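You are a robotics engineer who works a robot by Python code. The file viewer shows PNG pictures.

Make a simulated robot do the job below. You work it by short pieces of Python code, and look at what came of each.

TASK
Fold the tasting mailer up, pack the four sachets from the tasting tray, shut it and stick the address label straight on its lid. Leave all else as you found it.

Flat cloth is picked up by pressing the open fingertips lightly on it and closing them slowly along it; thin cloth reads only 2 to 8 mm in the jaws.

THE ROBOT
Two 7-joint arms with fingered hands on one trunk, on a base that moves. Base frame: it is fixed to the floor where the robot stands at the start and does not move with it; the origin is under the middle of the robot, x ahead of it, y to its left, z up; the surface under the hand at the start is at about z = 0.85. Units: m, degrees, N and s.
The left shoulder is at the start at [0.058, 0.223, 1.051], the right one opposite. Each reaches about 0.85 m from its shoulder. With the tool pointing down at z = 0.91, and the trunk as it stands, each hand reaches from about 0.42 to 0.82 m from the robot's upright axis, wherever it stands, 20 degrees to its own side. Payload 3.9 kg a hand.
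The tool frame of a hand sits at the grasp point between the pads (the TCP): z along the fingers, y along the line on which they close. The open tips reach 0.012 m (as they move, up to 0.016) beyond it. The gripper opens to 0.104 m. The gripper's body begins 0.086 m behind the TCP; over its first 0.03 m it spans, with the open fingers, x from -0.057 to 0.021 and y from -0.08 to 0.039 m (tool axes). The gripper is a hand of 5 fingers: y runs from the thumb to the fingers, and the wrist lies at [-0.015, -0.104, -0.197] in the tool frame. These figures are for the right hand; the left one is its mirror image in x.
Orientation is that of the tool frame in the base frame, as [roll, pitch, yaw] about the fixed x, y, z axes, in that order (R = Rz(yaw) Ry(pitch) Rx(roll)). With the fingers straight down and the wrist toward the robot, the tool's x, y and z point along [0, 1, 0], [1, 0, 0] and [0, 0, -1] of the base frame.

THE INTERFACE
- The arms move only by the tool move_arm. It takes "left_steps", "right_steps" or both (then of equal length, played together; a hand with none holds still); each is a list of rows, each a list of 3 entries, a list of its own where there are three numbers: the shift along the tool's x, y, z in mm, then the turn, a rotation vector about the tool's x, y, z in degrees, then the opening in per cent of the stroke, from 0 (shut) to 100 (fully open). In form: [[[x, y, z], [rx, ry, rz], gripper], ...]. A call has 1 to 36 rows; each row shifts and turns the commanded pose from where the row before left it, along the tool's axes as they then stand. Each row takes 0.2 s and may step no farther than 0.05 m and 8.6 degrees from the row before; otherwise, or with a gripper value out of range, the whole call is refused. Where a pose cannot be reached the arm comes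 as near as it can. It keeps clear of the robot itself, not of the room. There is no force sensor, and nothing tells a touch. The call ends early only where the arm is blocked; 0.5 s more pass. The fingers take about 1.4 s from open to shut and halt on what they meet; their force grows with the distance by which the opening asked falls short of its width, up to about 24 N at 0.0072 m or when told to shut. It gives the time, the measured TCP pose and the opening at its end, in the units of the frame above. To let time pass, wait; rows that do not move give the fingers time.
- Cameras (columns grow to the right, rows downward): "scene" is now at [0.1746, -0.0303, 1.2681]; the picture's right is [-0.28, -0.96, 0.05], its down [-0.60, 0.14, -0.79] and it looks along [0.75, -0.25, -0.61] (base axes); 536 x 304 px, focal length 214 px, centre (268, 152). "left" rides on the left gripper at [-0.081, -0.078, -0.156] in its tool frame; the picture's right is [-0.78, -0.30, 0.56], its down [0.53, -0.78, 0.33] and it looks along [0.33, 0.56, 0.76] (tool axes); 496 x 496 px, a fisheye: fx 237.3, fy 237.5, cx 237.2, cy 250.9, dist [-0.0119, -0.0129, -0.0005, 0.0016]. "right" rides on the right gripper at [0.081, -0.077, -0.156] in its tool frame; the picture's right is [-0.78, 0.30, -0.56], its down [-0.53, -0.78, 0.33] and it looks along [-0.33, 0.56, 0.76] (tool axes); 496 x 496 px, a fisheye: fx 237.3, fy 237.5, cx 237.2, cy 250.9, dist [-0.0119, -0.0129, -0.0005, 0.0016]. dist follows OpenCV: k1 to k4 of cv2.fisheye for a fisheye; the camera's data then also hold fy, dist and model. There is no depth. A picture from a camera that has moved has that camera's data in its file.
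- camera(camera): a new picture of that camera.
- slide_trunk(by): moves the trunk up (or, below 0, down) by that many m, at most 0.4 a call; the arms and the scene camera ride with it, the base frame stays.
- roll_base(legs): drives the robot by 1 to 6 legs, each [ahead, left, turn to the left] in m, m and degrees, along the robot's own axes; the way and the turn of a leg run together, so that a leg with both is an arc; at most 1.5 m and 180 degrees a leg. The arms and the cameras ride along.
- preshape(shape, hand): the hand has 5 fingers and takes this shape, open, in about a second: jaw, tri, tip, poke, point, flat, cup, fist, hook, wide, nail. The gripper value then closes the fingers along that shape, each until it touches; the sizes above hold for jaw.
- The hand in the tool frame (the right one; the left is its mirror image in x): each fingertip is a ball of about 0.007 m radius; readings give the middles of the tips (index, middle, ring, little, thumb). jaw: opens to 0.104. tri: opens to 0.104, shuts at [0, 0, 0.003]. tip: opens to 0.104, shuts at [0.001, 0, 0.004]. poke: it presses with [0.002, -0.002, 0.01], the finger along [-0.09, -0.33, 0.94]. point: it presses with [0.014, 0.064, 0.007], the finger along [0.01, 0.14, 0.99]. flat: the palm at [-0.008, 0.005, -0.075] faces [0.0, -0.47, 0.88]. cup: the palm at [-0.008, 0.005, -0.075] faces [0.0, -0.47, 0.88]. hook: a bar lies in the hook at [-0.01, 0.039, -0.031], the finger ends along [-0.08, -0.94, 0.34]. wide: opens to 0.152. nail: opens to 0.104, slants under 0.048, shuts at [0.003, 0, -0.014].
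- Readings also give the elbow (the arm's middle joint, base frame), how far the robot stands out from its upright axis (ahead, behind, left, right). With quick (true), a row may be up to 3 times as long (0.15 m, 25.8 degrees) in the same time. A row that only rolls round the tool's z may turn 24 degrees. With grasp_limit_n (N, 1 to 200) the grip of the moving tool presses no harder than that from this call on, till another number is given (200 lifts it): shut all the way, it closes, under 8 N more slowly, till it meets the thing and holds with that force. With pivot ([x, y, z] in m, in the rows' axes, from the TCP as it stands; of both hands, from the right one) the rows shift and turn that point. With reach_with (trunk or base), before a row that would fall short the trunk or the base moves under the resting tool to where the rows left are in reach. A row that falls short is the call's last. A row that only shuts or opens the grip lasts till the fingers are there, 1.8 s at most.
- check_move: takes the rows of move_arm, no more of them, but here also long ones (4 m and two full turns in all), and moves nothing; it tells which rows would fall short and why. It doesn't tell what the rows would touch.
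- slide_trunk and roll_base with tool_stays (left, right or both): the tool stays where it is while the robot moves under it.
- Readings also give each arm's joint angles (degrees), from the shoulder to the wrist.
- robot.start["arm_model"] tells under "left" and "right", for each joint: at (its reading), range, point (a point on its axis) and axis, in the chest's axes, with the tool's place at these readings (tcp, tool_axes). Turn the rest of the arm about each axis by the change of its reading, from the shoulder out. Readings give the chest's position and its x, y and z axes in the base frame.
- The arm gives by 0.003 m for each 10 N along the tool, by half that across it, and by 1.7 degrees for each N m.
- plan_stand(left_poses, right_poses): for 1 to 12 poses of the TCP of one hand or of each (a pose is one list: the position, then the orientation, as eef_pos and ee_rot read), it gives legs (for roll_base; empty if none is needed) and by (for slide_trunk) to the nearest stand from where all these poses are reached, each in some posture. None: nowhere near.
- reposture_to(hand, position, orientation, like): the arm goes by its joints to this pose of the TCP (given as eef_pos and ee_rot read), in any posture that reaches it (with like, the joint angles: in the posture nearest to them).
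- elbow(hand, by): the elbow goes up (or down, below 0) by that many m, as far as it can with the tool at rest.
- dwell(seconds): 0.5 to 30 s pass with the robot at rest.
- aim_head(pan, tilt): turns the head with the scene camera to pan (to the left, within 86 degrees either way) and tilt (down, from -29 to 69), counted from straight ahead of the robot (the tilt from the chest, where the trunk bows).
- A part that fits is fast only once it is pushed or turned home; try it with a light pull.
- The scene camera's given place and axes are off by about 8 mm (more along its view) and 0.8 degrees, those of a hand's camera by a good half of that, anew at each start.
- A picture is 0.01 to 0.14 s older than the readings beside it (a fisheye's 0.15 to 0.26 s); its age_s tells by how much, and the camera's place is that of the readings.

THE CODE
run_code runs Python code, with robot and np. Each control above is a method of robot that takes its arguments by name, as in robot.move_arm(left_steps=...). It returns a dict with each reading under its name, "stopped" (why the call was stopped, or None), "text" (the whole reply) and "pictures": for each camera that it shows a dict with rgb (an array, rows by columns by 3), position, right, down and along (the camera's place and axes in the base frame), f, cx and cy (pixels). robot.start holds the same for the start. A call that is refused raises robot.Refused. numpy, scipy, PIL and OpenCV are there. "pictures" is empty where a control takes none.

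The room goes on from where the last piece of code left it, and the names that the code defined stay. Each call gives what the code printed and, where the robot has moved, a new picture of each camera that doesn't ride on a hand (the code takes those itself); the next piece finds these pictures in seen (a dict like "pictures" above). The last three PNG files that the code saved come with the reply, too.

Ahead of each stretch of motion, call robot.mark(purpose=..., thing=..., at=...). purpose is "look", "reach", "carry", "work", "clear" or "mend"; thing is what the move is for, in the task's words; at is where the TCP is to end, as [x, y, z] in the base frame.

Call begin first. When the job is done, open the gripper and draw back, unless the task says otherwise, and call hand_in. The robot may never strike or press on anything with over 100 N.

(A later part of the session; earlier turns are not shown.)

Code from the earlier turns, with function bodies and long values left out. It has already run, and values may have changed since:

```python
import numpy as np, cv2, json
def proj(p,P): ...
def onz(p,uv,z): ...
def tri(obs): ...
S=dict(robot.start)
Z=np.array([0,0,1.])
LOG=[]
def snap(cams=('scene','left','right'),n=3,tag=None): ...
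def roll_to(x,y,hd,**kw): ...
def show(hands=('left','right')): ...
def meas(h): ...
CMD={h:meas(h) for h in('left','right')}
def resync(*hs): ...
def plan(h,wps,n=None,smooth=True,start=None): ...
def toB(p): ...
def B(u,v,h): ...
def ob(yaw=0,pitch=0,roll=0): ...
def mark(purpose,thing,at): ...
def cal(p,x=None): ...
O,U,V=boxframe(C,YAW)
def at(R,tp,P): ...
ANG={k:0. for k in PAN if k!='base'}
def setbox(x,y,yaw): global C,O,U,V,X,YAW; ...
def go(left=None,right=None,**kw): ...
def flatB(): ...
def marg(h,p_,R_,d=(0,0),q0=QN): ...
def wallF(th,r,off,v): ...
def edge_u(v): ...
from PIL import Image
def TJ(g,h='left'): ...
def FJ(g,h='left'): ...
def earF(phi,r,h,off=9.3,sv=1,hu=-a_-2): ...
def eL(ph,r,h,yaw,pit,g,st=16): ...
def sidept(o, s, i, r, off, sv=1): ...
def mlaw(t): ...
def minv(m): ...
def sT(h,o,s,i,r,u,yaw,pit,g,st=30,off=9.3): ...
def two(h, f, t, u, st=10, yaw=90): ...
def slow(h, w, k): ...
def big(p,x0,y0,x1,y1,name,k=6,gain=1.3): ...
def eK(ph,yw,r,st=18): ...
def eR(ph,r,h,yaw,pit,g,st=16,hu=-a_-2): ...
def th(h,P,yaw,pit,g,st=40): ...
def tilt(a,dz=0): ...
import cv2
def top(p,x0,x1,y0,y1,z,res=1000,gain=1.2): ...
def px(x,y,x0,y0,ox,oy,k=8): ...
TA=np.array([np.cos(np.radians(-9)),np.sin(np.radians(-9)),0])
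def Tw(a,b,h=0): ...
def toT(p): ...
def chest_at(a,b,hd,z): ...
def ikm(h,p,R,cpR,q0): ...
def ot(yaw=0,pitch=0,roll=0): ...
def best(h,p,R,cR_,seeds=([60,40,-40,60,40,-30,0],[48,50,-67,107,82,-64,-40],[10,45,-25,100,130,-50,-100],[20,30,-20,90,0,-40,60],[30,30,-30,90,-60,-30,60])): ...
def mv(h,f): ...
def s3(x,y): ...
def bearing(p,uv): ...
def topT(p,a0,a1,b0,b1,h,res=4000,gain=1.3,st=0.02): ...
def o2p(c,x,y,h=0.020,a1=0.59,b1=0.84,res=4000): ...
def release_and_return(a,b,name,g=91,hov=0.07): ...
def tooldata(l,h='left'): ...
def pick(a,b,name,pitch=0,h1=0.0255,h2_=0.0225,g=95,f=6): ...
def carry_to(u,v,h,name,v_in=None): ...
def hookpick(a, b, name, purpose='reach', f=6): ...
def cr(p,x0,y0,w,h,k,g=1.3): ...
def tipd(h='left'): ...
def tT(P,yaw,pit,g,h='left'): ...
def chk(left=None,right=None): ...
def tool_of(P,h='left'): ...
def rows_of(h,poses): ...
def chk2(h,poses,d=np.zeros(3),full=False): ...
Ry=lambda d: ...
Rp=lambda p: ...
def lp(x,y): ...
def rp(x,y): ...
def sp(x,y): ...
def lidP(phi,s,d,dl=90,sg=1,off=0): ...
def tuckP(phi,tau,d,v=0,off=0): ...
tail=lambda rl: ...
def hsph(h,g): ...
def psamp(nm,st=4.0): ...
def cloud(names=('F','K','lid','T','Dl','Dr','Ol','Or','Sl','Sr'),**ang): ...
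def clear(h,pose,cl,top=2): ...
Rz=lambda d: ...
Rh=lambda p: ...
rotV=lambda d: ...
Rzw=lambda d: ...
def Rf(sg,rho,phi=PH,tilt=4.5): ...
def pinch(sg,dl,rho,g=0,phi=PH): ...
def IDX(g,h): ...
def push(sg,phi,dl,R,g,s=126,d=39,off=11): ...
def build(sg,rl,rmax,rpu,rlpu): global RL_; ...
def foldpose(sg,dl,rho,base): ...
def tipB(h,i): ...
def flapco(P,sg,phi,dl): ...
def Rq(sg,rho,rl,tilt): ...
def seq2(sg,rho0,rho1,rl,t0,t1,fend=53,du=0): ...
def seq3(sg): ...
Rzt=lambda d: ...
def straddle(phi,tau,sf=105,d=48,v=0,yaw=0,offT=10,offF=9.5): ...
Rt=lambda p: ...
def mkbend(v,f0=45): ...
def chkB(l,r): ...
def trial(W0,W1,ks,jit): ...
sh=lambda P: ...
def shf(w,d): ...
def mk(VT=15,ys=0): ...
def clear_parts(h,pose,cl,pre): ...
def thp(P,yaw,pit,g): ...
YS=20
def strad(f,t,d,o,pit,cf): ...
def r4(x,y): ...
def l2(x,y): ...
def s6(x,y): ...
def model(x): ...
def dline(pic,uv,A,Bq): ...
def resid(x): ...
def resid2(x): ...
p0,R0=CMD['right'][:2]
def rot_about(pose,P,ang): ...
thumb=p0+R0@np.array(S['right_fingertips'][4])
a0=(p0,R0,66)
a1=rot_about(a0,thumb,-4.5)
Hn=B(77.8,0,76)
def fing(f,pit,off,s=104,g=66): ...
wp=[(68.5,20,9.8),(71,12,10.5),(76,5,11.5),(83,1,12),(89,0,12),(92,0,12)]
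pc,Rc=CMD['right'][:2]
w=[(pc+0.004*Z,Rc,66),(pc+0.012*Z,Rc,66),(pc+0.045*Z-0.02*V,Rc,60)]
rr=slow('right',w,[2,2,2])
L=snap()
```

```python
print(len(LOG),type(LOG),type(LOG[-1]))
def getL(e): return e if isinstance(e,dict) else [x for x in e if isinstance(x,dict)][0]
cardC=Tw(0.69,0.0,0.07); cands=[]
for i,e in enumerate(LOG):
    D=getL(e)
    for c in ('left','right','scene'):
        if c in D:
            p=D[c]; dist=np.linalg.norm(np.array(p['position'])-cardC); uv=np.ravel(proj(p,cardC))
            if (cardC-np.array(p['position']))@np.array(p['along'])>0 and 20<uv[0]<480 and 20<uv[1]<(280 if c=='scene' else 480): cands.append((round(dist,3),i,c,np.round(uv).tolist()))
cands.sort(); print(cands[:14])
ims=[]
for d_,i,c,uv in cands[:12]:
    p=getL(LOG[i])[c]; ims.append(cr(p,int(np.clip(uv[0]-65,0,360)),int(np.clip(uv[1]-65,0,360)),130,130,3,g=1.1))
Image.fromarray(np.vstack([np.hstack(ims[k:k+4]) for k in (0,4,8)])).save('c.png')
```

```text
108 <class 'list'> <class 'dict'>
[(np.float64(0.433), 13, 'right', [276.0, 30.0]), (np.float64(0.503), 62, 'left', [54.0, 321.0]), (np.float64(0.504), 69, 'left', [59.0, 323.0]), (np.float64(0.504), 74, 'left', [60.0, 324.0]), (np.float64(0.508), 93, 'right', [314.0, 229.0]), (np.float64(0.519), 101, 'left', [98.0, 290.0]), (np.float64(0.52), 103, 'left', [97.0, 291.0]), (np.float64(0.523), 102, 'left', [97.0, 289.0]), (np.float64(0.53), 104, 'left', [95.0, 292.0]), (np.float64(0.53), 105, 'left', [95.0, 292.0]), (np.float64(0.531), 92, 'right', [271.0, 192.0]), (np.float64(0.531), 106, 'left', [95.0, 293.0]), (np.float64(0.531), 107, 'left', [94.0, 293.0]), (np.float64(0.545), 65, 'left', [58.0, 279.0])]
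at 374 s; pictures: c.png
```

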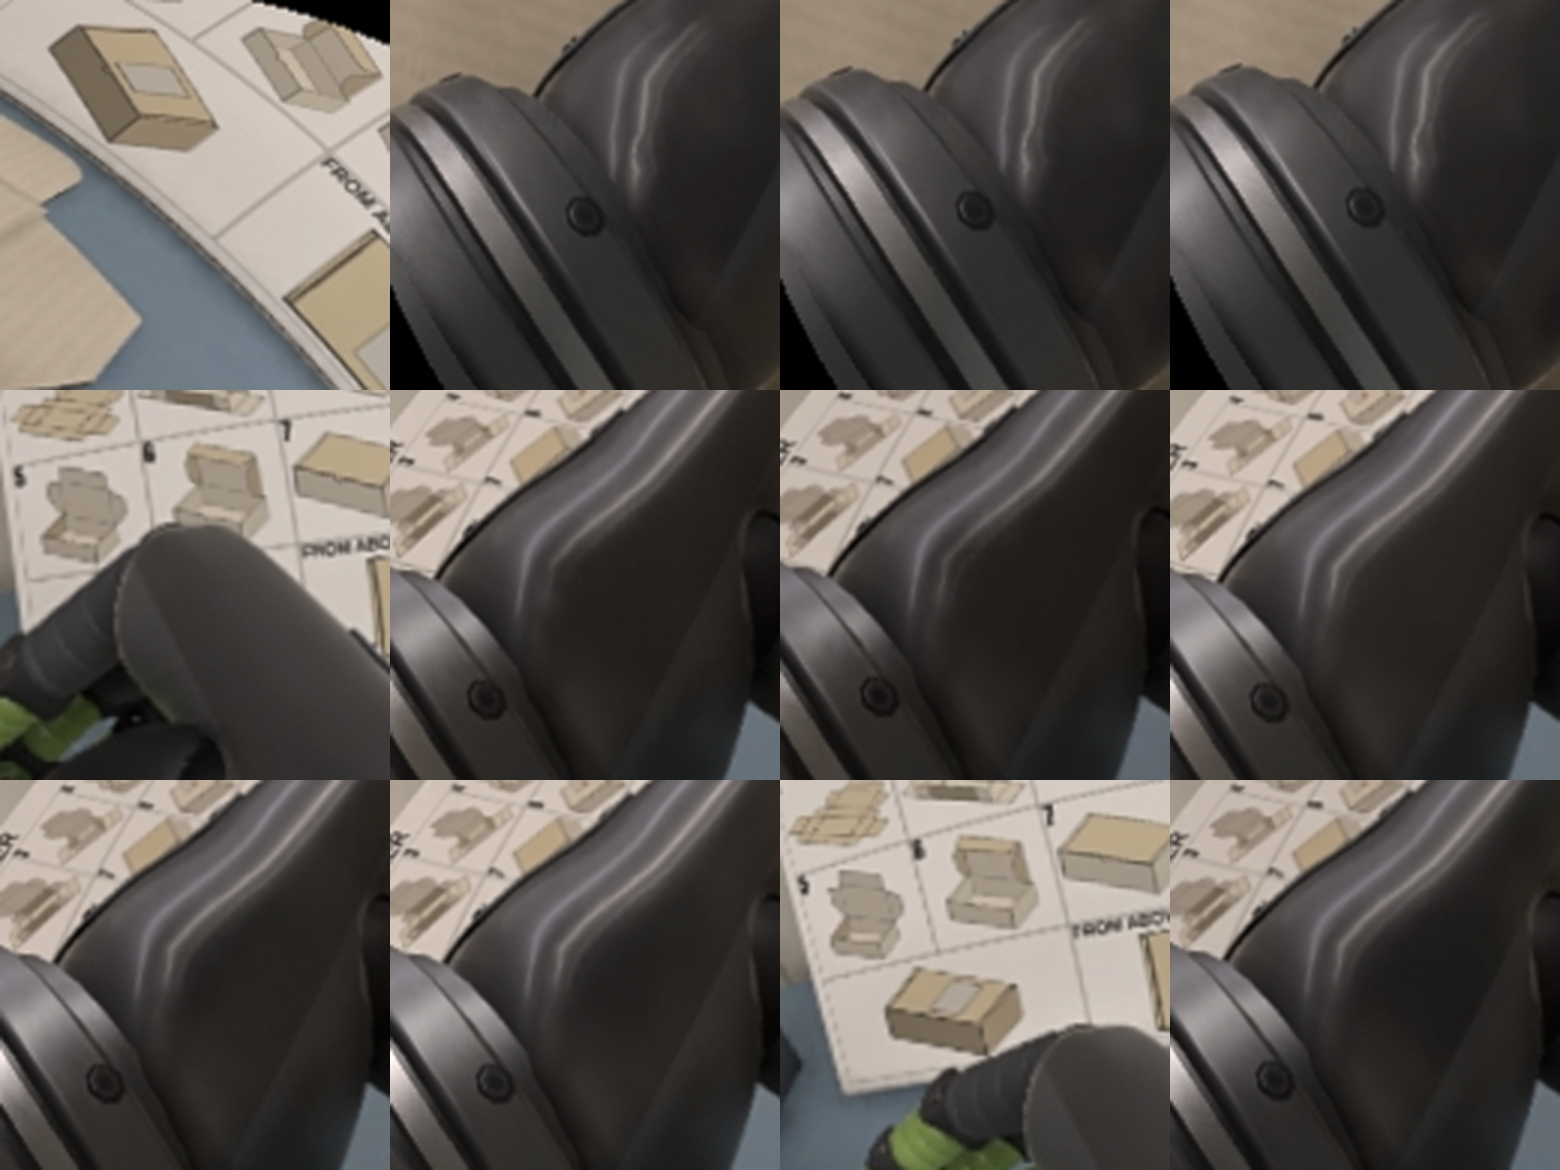

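```python
p=LOG[92]['right']
big(p,315,160,390,220,'a.png',k=12,gain=1.1)
dC=Tw(0.62,0.274,0.06); cands=[]
for i,D in enumerate(LOG):
    for c in ('left','right'):
        if c in D:
            p=D[c]; dist=np.linalg.norm(np.array(p['position'])-dC); uv=np.ravel(proj(p,dC))
            if (dC-np.array(p['position']))@np.array(p['along'])>0 and 40<uv[0]<456 and 40<uv[1]<456 and (uv[1]<200 or (c=='left' and uv[0]>260) or (c=='right' and uv[0]<230)): cands.append((round(float(dist),3),i,c,np.round(uv).tolist()))
cands.sort(); print(cands[:12])
ims=[]
for d_,i,c,uv in cands[:12]:
    p=LOG[i][c]; ims.append(cr(p,int(uv[0]-45),int(uv[1]-45),90,90,4,g=1.8))
Image.fromarray(np.vstack([np.hstack(ims[k:k+4]) for k in (0,4,8)])).save('c.png')
```

```text
[(0.332, 76, 'left', [294.0, 47.0]), (0.347, 77, 'left', [302.0, 62.0]), (0.349, 75, 'left', [308.0, 69.0]), (0.404, 66, 'left', [452.0, 58.0]), (0.411, 67, 'left', [450.0, 62.0]), (0.42, 68, 'left', [437.0, 51.0]), (0.434, 78, 'left', [252.0, 42.0]), (0.435, 90, 'right', [47.0, 352.0]), (0.445, 99, 'left', [222.0, 193.0]), (0.464, 97, 'left', [313.0, 279.0]), (0.466, 89, 'right', [137.0, 223.0]), (0.474, 94, 'left', [281.0, 300.0])]
at 374 s; pictures: a.png, c.png
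```

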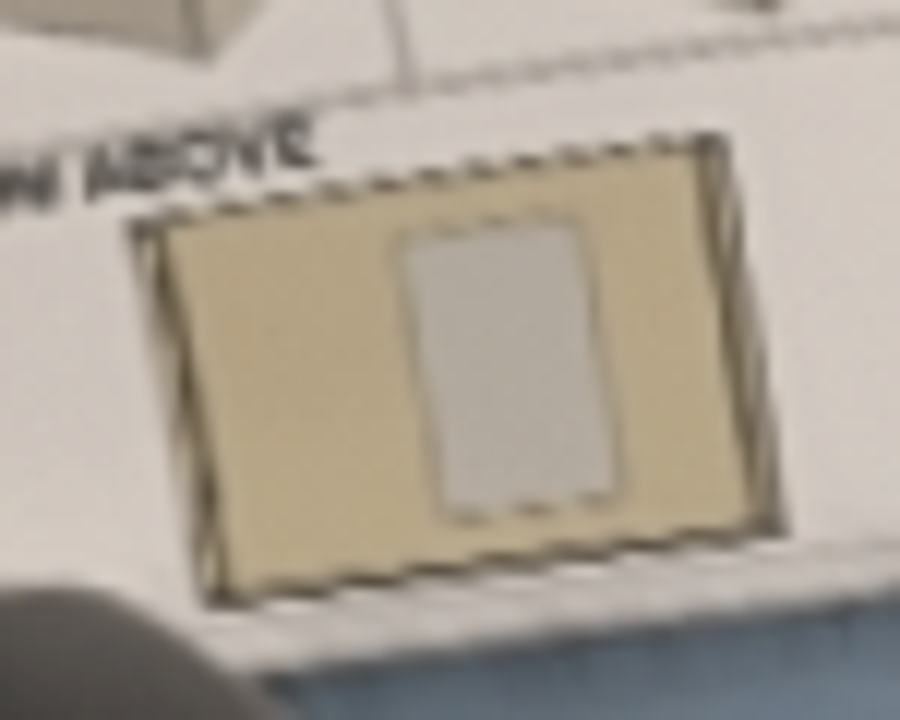

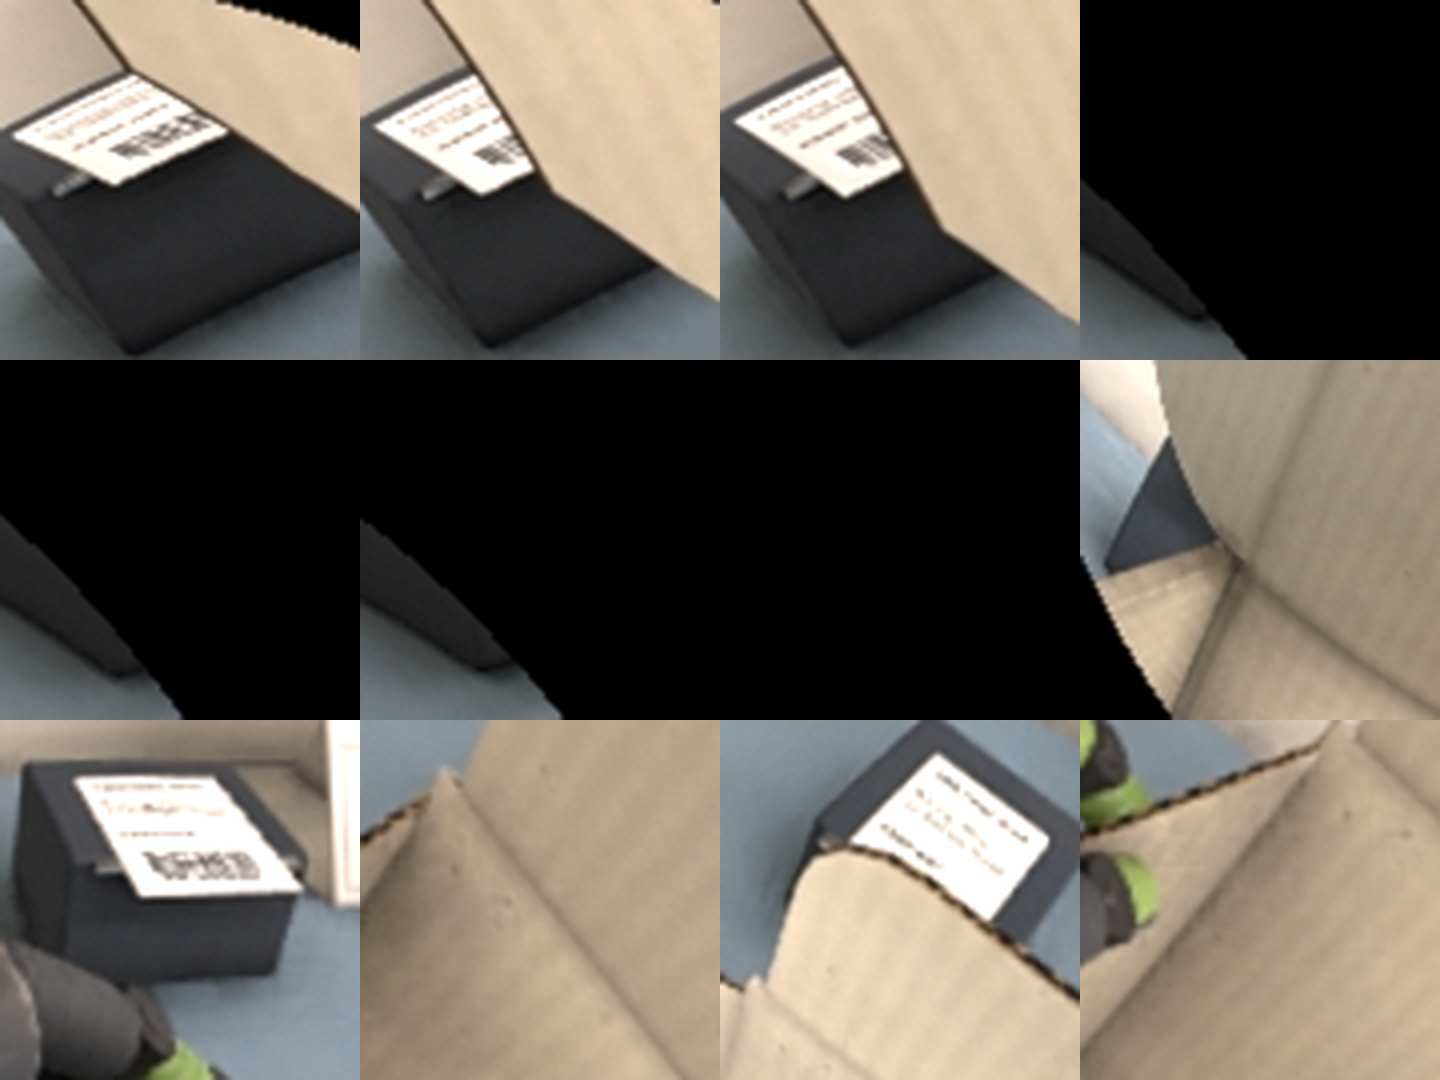

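```python
resync()
ANG.update(F=86,K=90,lid=92,T=85,Dl=88,Dr=88)
clB=cloud(('F','K','lid','Ol','Or','Sl','Sr'))
LF=np.array([0.593,0.274]); lh=np.radians(-8.5); la=np.array([np.cos(lh),np.sin(lh)]); lb=np.array([-np.sin(lh),np.cos(lh)])
def Lw(x,y,h): q=LF+la*x/1000+lb*y/1000; return Tw(q[0],q[1],h/1000)
print(np.round(toT([*S['robot x, y, heading'][:2],0]),3))
for yaw,pit,rl in [(-8.5,45,0),(-20,50,0),(-25,55,0),(-30,56,0),(-35,58,0),(-25,55,-15),(-8.5,50,-25),(-15,52,-20),(-20,55,-20),(-45,60,0)]:
    R=ot(yaw,pit,rl); P=Lw(11,0,73); x=(P,R,30)
    wr=toT(P+R@np.array([0.015,-0.104,-0.197]))
    row=[best('left',P,R,chest_at(a,0.245,-6.2,z))[:34] for a,z in ((-0.182,1.2535),(-0.135,1.2535),(-0.135,1.20))]
    print(yaw,pit,rl,'tilt',round(np.degrees(np.arccos(R[2,1]))),'wrist',np.round(wr,3),clear('left',x,clB,2),row)
```

```text
[-0.183  0.253 -0.85 ]
-8.5 45 0 tilt 45 wrist [0.396 0.319 0.139] [(14.8, 'Ol', 'wrist'), (14.8, 'Sl', 'wrist')] ['24(j2) el[0.13,0.43,0.23] [55, 1, ', '31(j5) el[0.14,0.48,0.18] [45, 9, ', '34(j2) el[0.14,0.49,0.12] [44, 11,']
-20 50 0 tilt 40 wrist [0.404 0.361 0.12 ] [(17.8, 'Ol', 'wrist'), (18.8, 'Sl', 'wrist')] ['13(j4) el[0.13,0.42,0.24] [57, -1,', '27(j2) el[0.12,0.46,0.16] [39, 4, ', '38(j2) el[0.14,0.51,0.12] [44, 15,']
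-25 55 0 tilt 35 wrist [0.41  0.379 0.101] [(16.9, 'K', 'cam'), (17.3, 'lid', 'cam')] ['x9 el[0.14,0.43,0.25] [59, 2, -63,', '39(j2) el[0.16,0.51,0.21] [50, 16,', '36(j2) el[0.13,0.51,0.11] [42, 13,']
-30 56 0 tilt 34 wrist [0.42  0.396 0.097] [(12.9, 'K', 'cam'), (13.4, 'lid', 'cam')] ['x20 el[0.14,0.46,0.25] [62, 7, -91', '36(j2) el[0.15,0.50,0.20] [48, 13,', '46(j2) el[0.17,0.55,0.16] [53, 23,']
-35 58 0 tilt 32 wrist [0.43  0.412 0.089] [(8.9, 'K', 'cam'), (9.6, 'Ol', 'cam')] ['x33 el[0.14,0.42,0.25] [63, 1, -10', '27(j4) el[0.17,0.50,0.22] [55, 14,', '46(j2) el[0.17,0.55,0.16] [54, 23,']
-25 55 -15 tilt 38 wrist [0.413 0.385 0.096] [(30.8, 'Ol', 'wrist'), (32.4, 'K', 'cam')] ['x14 el[0.14,0.44,0.25] [61, 5, -83', '38(j2) el[0.16,0.51,0.21] [51, 15,', '37(j2) el[0.14,0.51,0.11] [42, 14,']
-8.5 50 -25 tilt 46 wrist [0.393 0.338 0.109] [(-8.1, 'Ol', 'wrist'), (-7.3, 'Sl', 'wrist')] ['13(j4) el[0.12,0.40,0.23] [54, -8,', '25(j2) el[0.12,0.45,0.16] [38, 2, ', '29(j5) el[0.14,0.51,0.12] [44, 14,']
-15 52 -20 tilt 42 wrist [0.399 0.356 0.105] [(3.3, 'Ol', 'wrist'), (4.6, 'Sl', 'wrist')] ['5(j4) el[0.14,0.41,0.25] [58, -4, ', '25(j2) el[0.11,0.45,0.16] [38, 2, ', '35(j5) el[0.15,0.53,0.13] [46, 18,']
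-20 55 -20 tilt 40 wrist [0.404 0.37  0.094] [(13.4, 'Ol', 'wrist'), (15.0, 'Sl', 'wrist')] ['x8 el[0.13,0.42,0.24] [58, 1, -51,', '36(j2) el[0.15,0.50,0.19] [47, 13,', '36(j2) el[0.13,0.50,0.11] [41, 13,']
-45 60 0 tilt 30 wrist [0.457 0.44  0.081] [(15.6, 'Ol', 'cam'), (18.4, 'K', 'cam')] ['x54 el[0.15,0.48,0.27] [66, 11, -1', 'x12 el[0.19,0.47,0.24] [60, 10, -9', '37(j4) el[0.20,0.54,0.21] [66, 22,']
at 374 s; pictures: none, as the robot has not moved
```

```python
x,y,hd=S['robot x, y, heading']
tg=np.array([x,y,0])+0.046*TA
mark('reach','address label',Lw(-35,0,73))
roll_to(tg[0],tg[1],hd)
resync(); show()
print(np.round(toT([*S['robot x, y, heading'][:2],0]),3),np.round(toB(S['left_eef_pos'])),np.round(toB(S['right_eef_pos'])))
RP=ot(-27,55,-8)
wl=[(Tw(0.485,0.30,0.125),ot(-62,32,-4),50),(Lw(-38,8,76),RP,34)]
wr=[(B(25,-185,150),ob(68,14,0),40)]
n=max(len(plan('left',wl)),len(plan('right',wr)))
ll=plan('left',wl,n=n); rr=plan('right',wr,n=n)
fut=[(Lw(10,0,73),RP,30),(Lw(22,0,125),RP,0),(Lw(0,0,200),RP,0),(B(-47,-22,170),ob(-20,58,-8),0),(B(-47,-22,128),ob(-20,58,-8),0)]
print(n,chkB(ll+fut,rr))
gx,gy,gz=np.meshgrid(np.arange(20,150,5),np.arange(-60,61,5),np.arange(0,73,6))
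dm=(gx==20)|(np.abs(gy)==60)|(gz==72)
clD={'disp':np.array([toB(Lw(a_,b_,c_)) for a_,b_,c_ in zip(gx[dm],gy[dm],gz[dm])])}
clA=dict(clB); clA.update(clD)
print([clear('left',x,clA,1)[0] for x in ll+fut[:1]])
print([clear('right',x,clB,1)[0] for x in rr[::2]])
```

```text
t 375.1 stopped: None base [0.2279, 0.0006, -14.9] chest [0.2033, 0.0074, 1.2538]
  left [0.7776, -0.1098, 0.8954] [162.2, 0.1, -17.4] w 0.074 jaw q [80.6, 14.8, -120.1, 42.2, -6.4, 56.4, 76.5]
  right [0.6256, -0.0861, 0.9819] [179.4, -0.3, 91.3] w 0.0622 jaw q [51.4, 17.3, -65.2, 117.6, 24.8, -97.5, 59.1]
[-0.136  0.252 -0.85 ] [137.  45.  46.] [-15.  19. 132.]
11 every row is in reach
[(41.5, 'Ol', 'th_m'), (48.6, 'Ol', 'th_d'), (59.0, 'Ol', 'th_d'), (70.2, 'Ol', 'th_d'), (79.9, 'Ol', 'th_d'), (86.2, 'Ol', 'th_d'), (88.8, 'Ol', 'th_m'), (79.4, 'disp', 'ring_d'), (58.8, 'Sl', 'cam'), (33.4, 'Sl', 'cam'), (9.0, 'lid', 'cam'), (7.0, 'disp', 'ring_d')]
[(45.4, 'lid', 'mid_d'), (47.7, 'lid', 'th_d'), (47.2, 'Sr', 'th_d'), (46.7, 'Sr', 'th_d'), (59.3, 'Sr', 'mid_d'), (70.5, 'Sr', 'idx_d')]
at 375 s; pictures: scene
```

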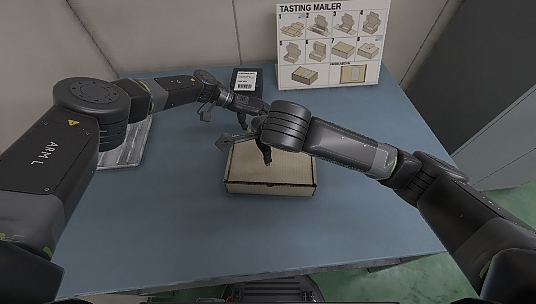

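```python
wl=[(Tw(0.49,0.30,0.13),ot(-62,32,-4),50),(Lw(-26,14,81),RP,36)]
ll=plan('left',wl,n=11)
print([clear('left',x,clA,2) for x in ll[-2:]])
mark('reach','address label',ll[-1][0])
r=go(left=ll,right=rr)
show()
L=snap()
Image.fromarray(cv2.resize(L['left']['rgb'],None,fx=2,fy=2,interpolation=cv2.INTER_CUBIC)).save('l.png')
Image.fromarray(cv2.resize(L['right']['rgb'],None,fx=2,fy=2,interpolation=cv2.INTER_CUBIC)).save('r.png')
Image.fromarray(cv2.resize(L['scene']['rgb'][50:220,170:350],None,fx=5,fy=5,interpolation=cv2.INTER_CUBIC)).save('s.png')
```

```text
[[(38.9, 'Sl', 'cam'), (39.8, 'Ol', 'cam')], [(13.5, 'Sl', 'cam'), (13.7, 'lid', 'cam')]]
left: t=378.4 box [269.4 128.6  81.5] err(uvz) [-0.5 -1.6  0.5] rot [ 0.2 -0.1  0.1] w 0.0358 q [35, 13, -30, 58, -2, 8, 36]
right: t=378.4 box [  23.  -186.5  148.6] err(uvz) [-2.  -1.5 -1.4] rot [-0.2  0.3 -0.2] w 0.0424 q [46, 63, -51, 110, 97, -49, -33]
t 378.4 stopped: None base [0.2277, 0.0006, -14.9] chest [0.2011, 0.0076, 1.2541]
  left [0.93, -0.0723, 0.931] [125.0, 7.8, 54.1] w 0.0358 jaw q [34.7, 13.1, -29.9, 58.4, -1.6, 7.7, 35.8]
  right [0.5967, -0.2933, 0.9981] [166.3, -0.2, 139.4] w 0.0424 jaw q [45.7, 62.9, -51.1, 110.2, 96.8, -49.1, -32.9]
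at 378 s; pictures: scene, l.png, r.png, s.png
```

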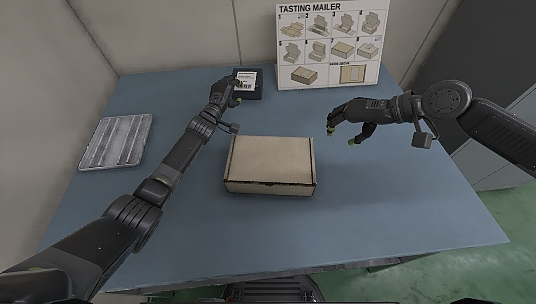

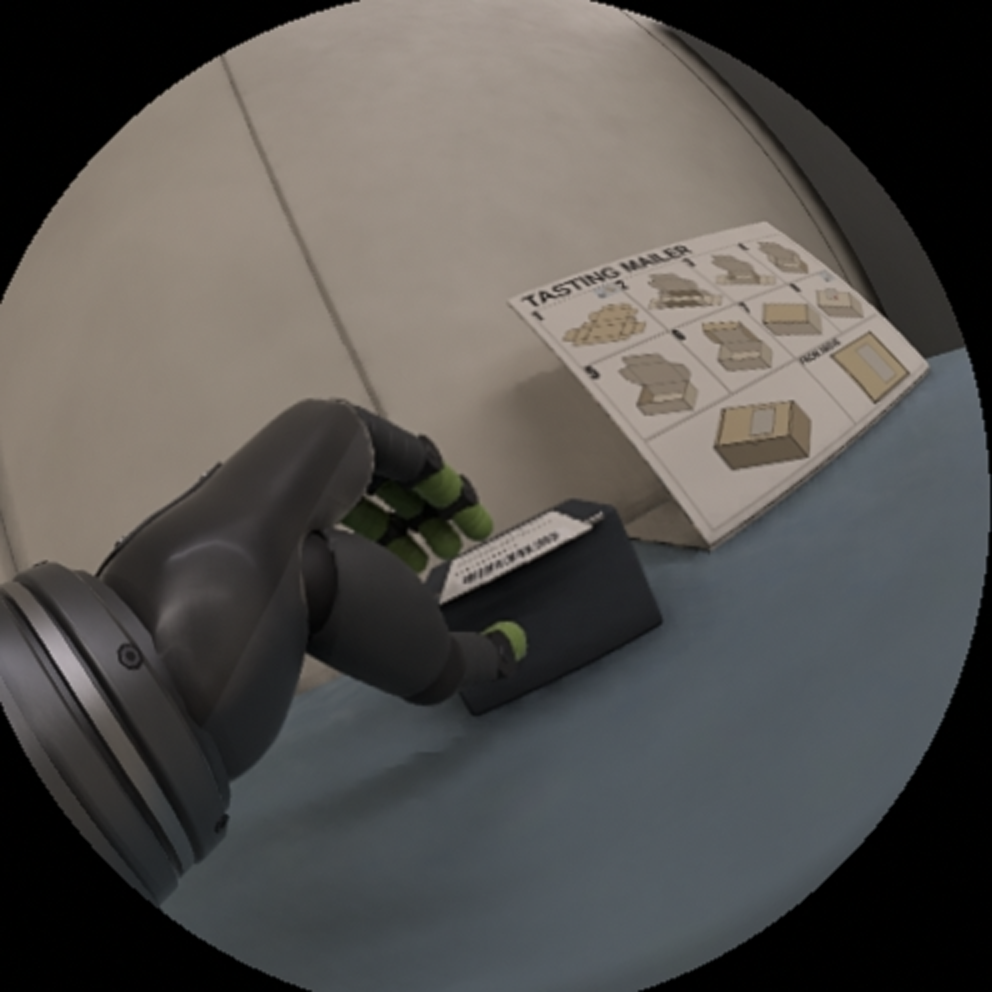

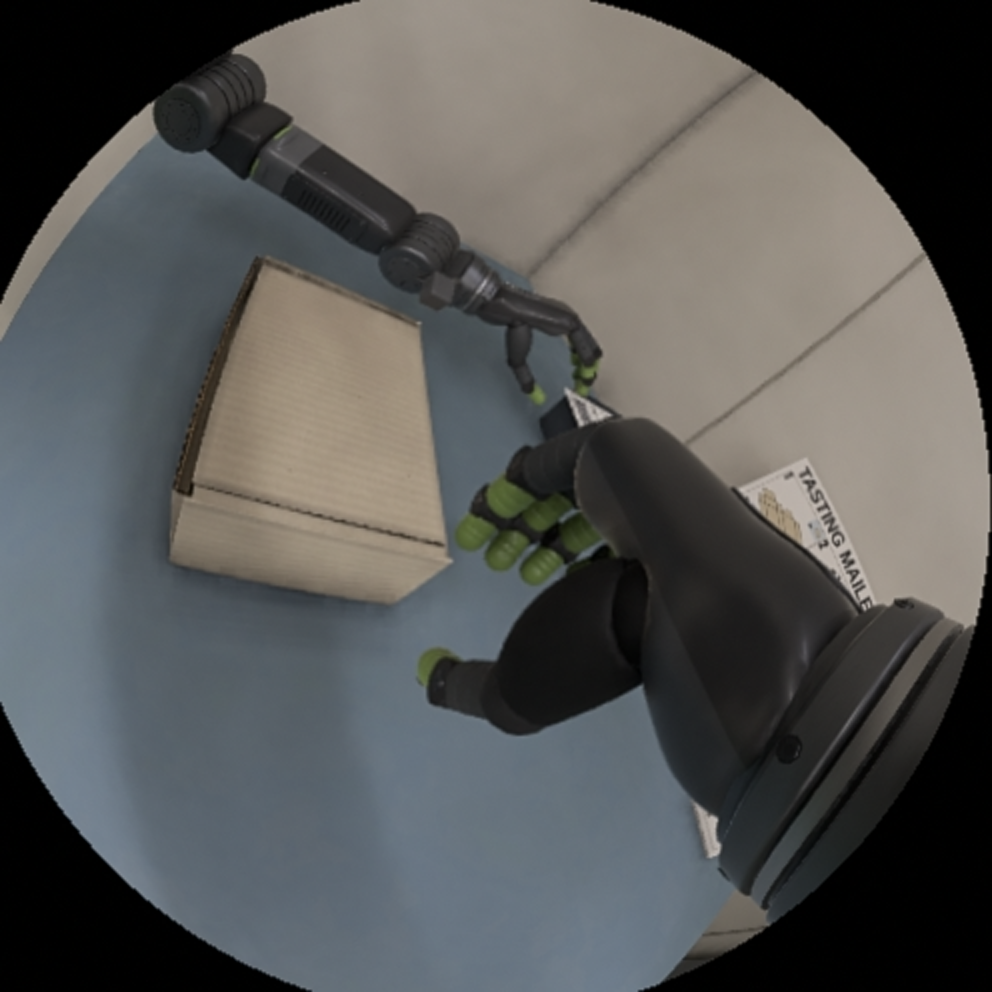

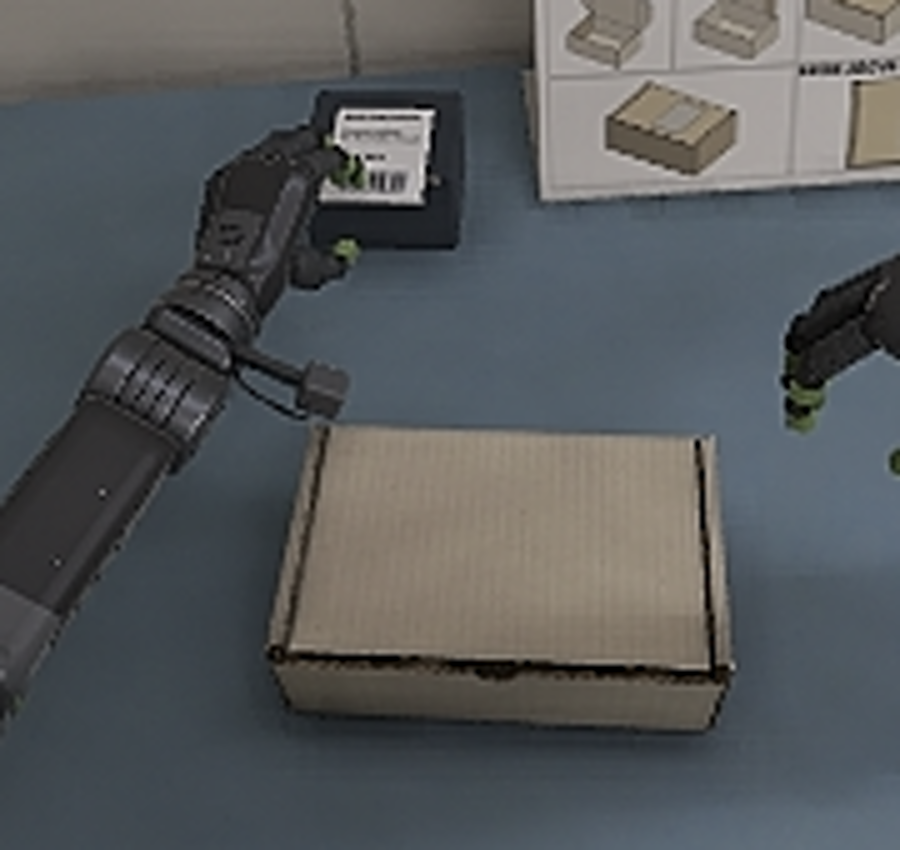

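```python
big(L['left'],205,235,345,365,'l.png',k=8,gain=1.8)
big(L['right'],255,175,325,230,'r.png',k=12,gain=1.4)
big(L['scene'],222,62,272,108,'s.png',k=16,gain=1.5)
```

```text
at 378 s; pictures: l.png, r.png, s.png
```

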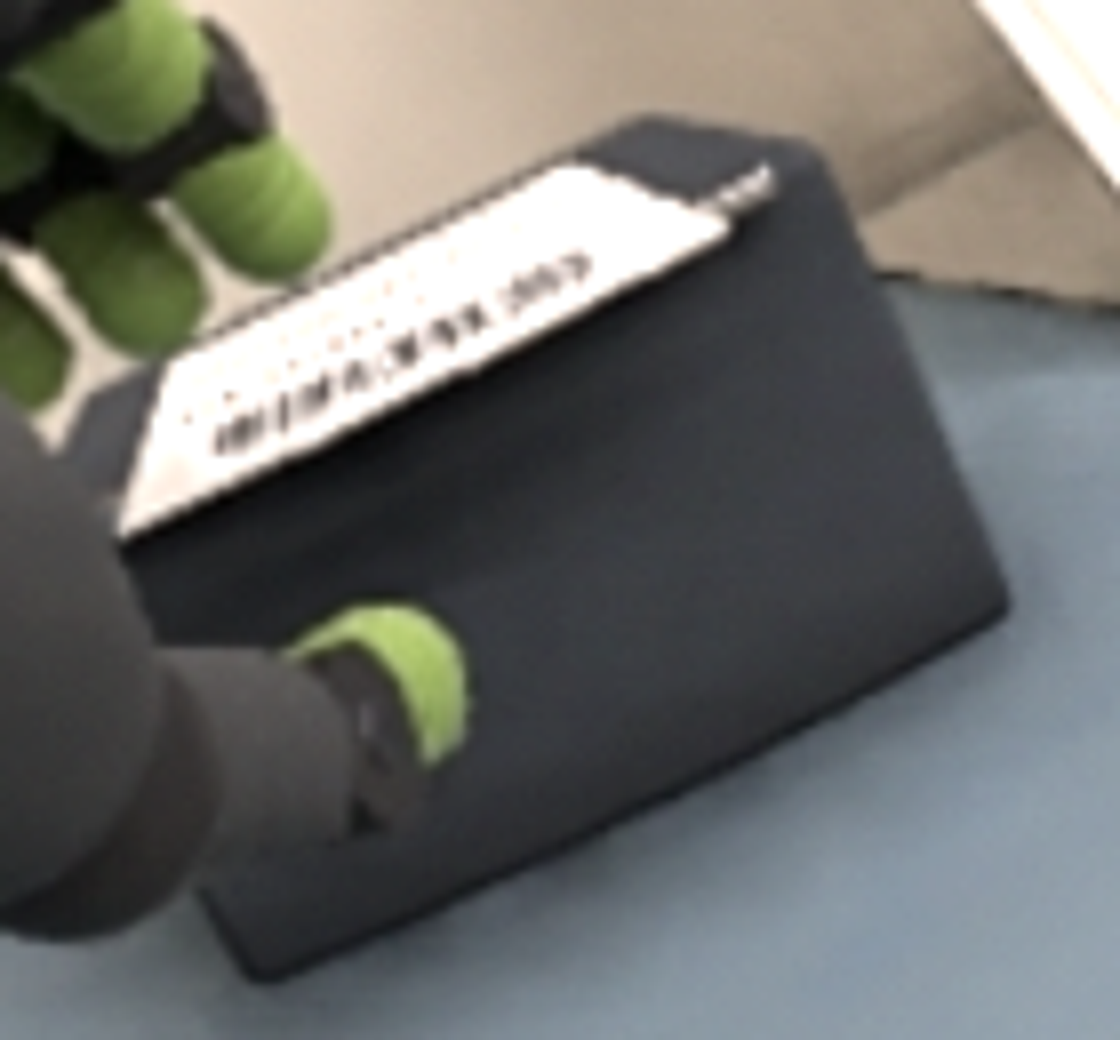

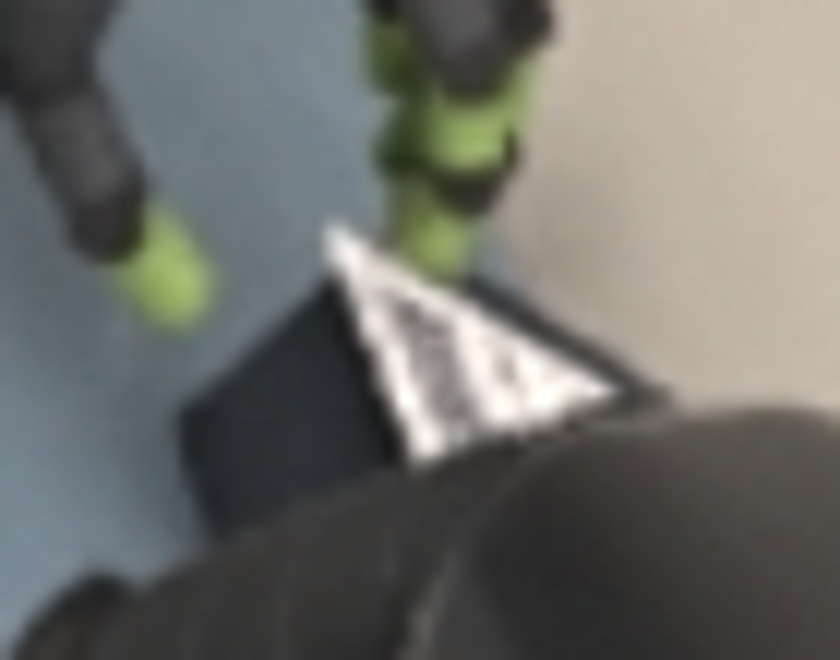

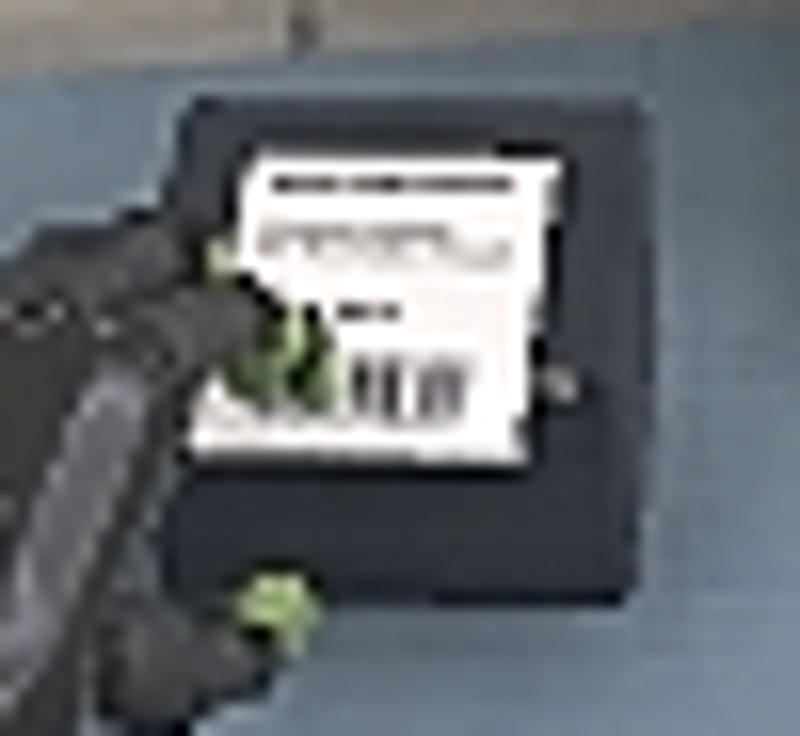

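```python
Cc={k:cal(L[k]) for k in ('left','right','scene')}
cl_=lambda x,y:(Cc['left'],(205+x/8-0.5,235+y/8-0.5)); cr2=lambda x,y:(Cc['right'],(255+x/12-0.5,175+y/12-0.5)); cs=lambda x,y:(Cc['scene'],(222+x/16-0.5,62+y/16-0.5))
def toL(P):
    t=toT(P); d=np.array(t[:2])-LF; return np.array([d@la,d@lb,t[2]])*1000
for nm,obs in [('FL',[cl_(118,542),cr2(328,220),cs(185,460)]),('FR',[cl_(735,226),cs(525,468)]),('BL',[cl_(166,360),cr2(625,392),cs(250,155)]),('BR',[cl_(572,162),cs(562,160)]),('barR',[cl_(772,180),cs(572,385)]),('footR',[cl_(1010,608),cs(632,605)]),('footL',[cl_(258,983),cs(165,603)]),('topR',[cl_(815,150),cs(655,375)])]:
    P,e=tri(obs); print(nm,np.round(toL(P),1),np.round(np.ravel(e),1))
print('foot on table',np.round(toL(onz(Cc['left'],cl_(1010,608)[1],0.8495)),1),np.round(toL(onz(Cc['left'],cl_(258,983)[1],0.8495)),1))
p,R=meas('left')
for i in (0,1,2,3,4): print(i,np.round(toL(p+R@np.array(S['left_fingertips'][i])),1))
for nm,obs in [('thumb',[cl_(395,680),cr2(168,283),cs(278,607)]),('index',[cl_(265,212),cr2(432,235)])]:
    P,e=tri(obs); print(nm,np.round(toL(P),1),np.round(np.ravel(e),1))
```

```text
FL [-5.8 35.9 76. ] [-2.1  0.6 -0.8  0.1  0.6 -0.5]
FR [-11.3 -41.5  77.4] [-0.1 -0.   0.   0. ]
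BL [99.8 34.6 79.9] [-1.9  0.3  0.6  0.1  0.4  0.6]
BR [105.4 -42.   77.9] [-0.8  0.   0.3  0.1]
barR [ 18.9 -51.9  75.7] [-2.4 -0.2  0.5  0.4]
footR [ 25.1 -61.2   5.3] [-0.7 -0.2  0.1  0.2]
footL [22.7 54.8  6.1] [-2.5  1.1  0.7 -0. ]
topR [ 33.1 -66.4  71.5] [ 2.2  0.1 -0.5 -0.4]
foot on table [ 34.9 -64.2   0. ] [35.7 54.9  0. ]
0 [-10.5   3.4 100. ]
1 [-4.7 19.5 99. ]
2 [-2.5 37.3 98.4]
3 [ -6.2  54.8 106. ]
4 [-39.2  13.6  59.1]
thumb [-41.9  12.3  60. ] [-2.6  0.4  0.4 -0.   0.5  0.4]
index [-14.5   2.8 102.2] [-0.4 -0.4 -0.1  0.2]
at 378 s; pictures: none, as the robot has not moved
```

```python
resync('left')
w=[(Lw(-8,2,77),RP,32),(Lw(8.5,-6,76.5),RP,20),(Lw(8.5,-6,77),RP,10),(Lw(9,-6,81),RP,0),(Lw(9,-6,81),RP,0)]
ll=slow('left',w,[2,2,2,2,1])
mark('reach','address label',w[-1][0])
r=go(left=ll,grasp_limit_n=12)
L=snap()
print(np.round(np.array(S['left_fingertips'])*1000,1).tolist(),np.round(toL(S['left_eef_pos']),1))
big(L['left'],185,215,345,365,'l.png',k=7,gain=1.6)
big(L['right'],255,175,325,230,'r.png',k=12,gain=1.4)
big(L['scene'],222,62,272,108,'s.png',k=16,gain=1.5)
```

```text
left: t=381.5 box [305.7 109.7  83.1] err(uvz) [ 0.5 -1.   2.1] rot [ 0.  -0.2 -0.1] w 0.0099 q [42, 7, -30, 43, -2, 13, 35]
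[[-6.1, 8.5, 3.1], [10.8, 11.6, 2.8], [27.5, 12.4, -0.3], [42.8, 8.4, -11.8], [-1.4, -5.7, 0.9]] [ 9.5 -7.  83.1]
at 382 s; pictures: scene, l.png, r.png, s.png
```

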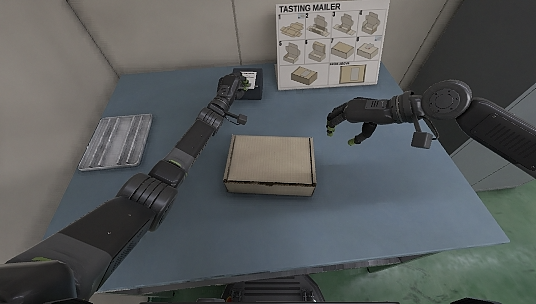

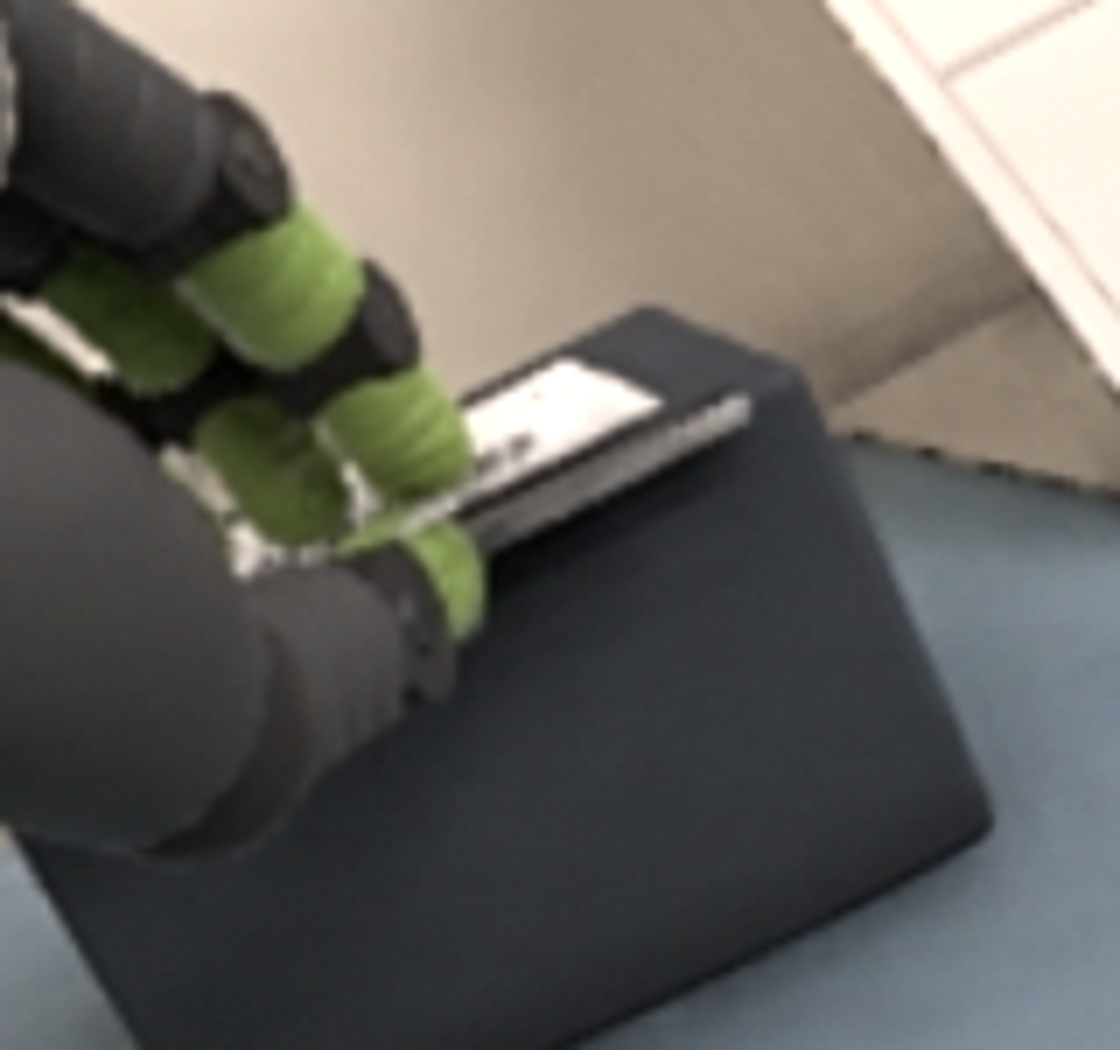

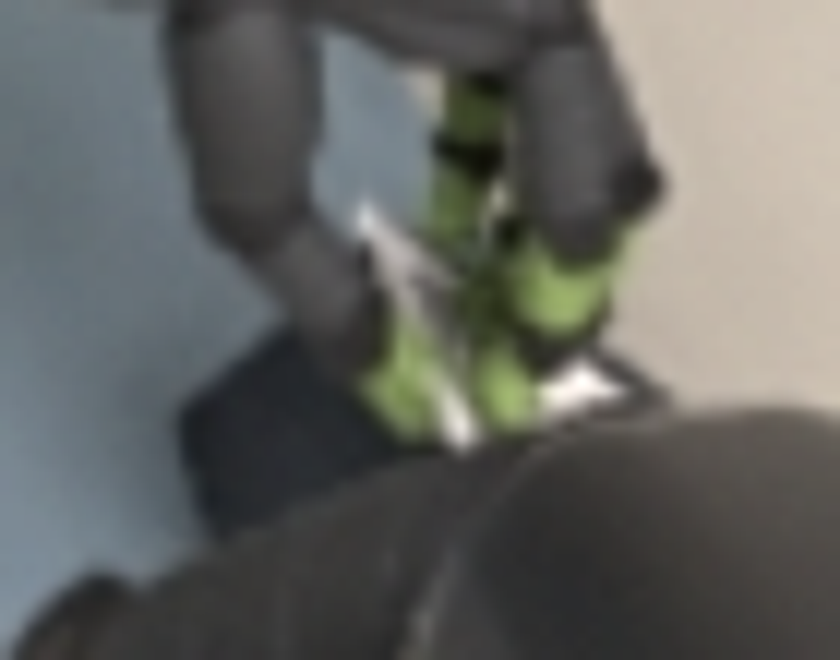

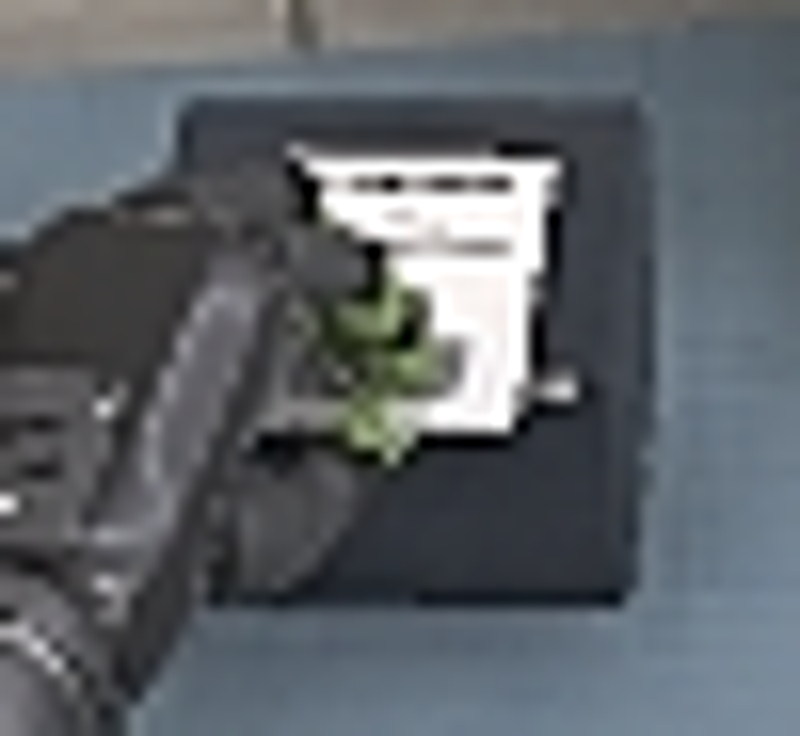

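```python
w=[(Lw(9+x_,-6,74+H_),RP,0) for x_,H_ in [(3,14),(7,24),(13,37),(22,56),(26,76),(22,102)]]
ll=slow('left',w,[1,2,2,3,2,2])
mark('work','address label',w[-1][0])
r=go(left=ll)
L=snap()
print(np.round(np.array(S['left_fingertips'])*1000,1).tolist(),np.round(toL(S['left_eef_pos']),1))
big(L['left'],165,195,365,395,'l.png',k=5,gain=1.4)
big(L['right'],255,130,365,230,'r.png',k=9,gain=1.3)
big(L['scene'],205,35,285,108,'s.png',k=11,gain=1.4)
```

```text
left: t=385.0 box [327.7 111.8 175.7] err(uvz) [ 0.5  0.8 -0.3] rot [ 0.   0.1 -0.1] w 0.007 q [50, 13, -38, 54, 2, 0, 42]
[[-6.0, 7.3, 3.2], [9.9, 8.0, 2.6], [27.7, 8.5, -1.2], [41.6, 7.3, -12.9], [-0.6, -4.5, -0.3]] [ 31.5  -5.2 175.7]
at 385 s; pictures: scene, l.png, r.png, s.png
```

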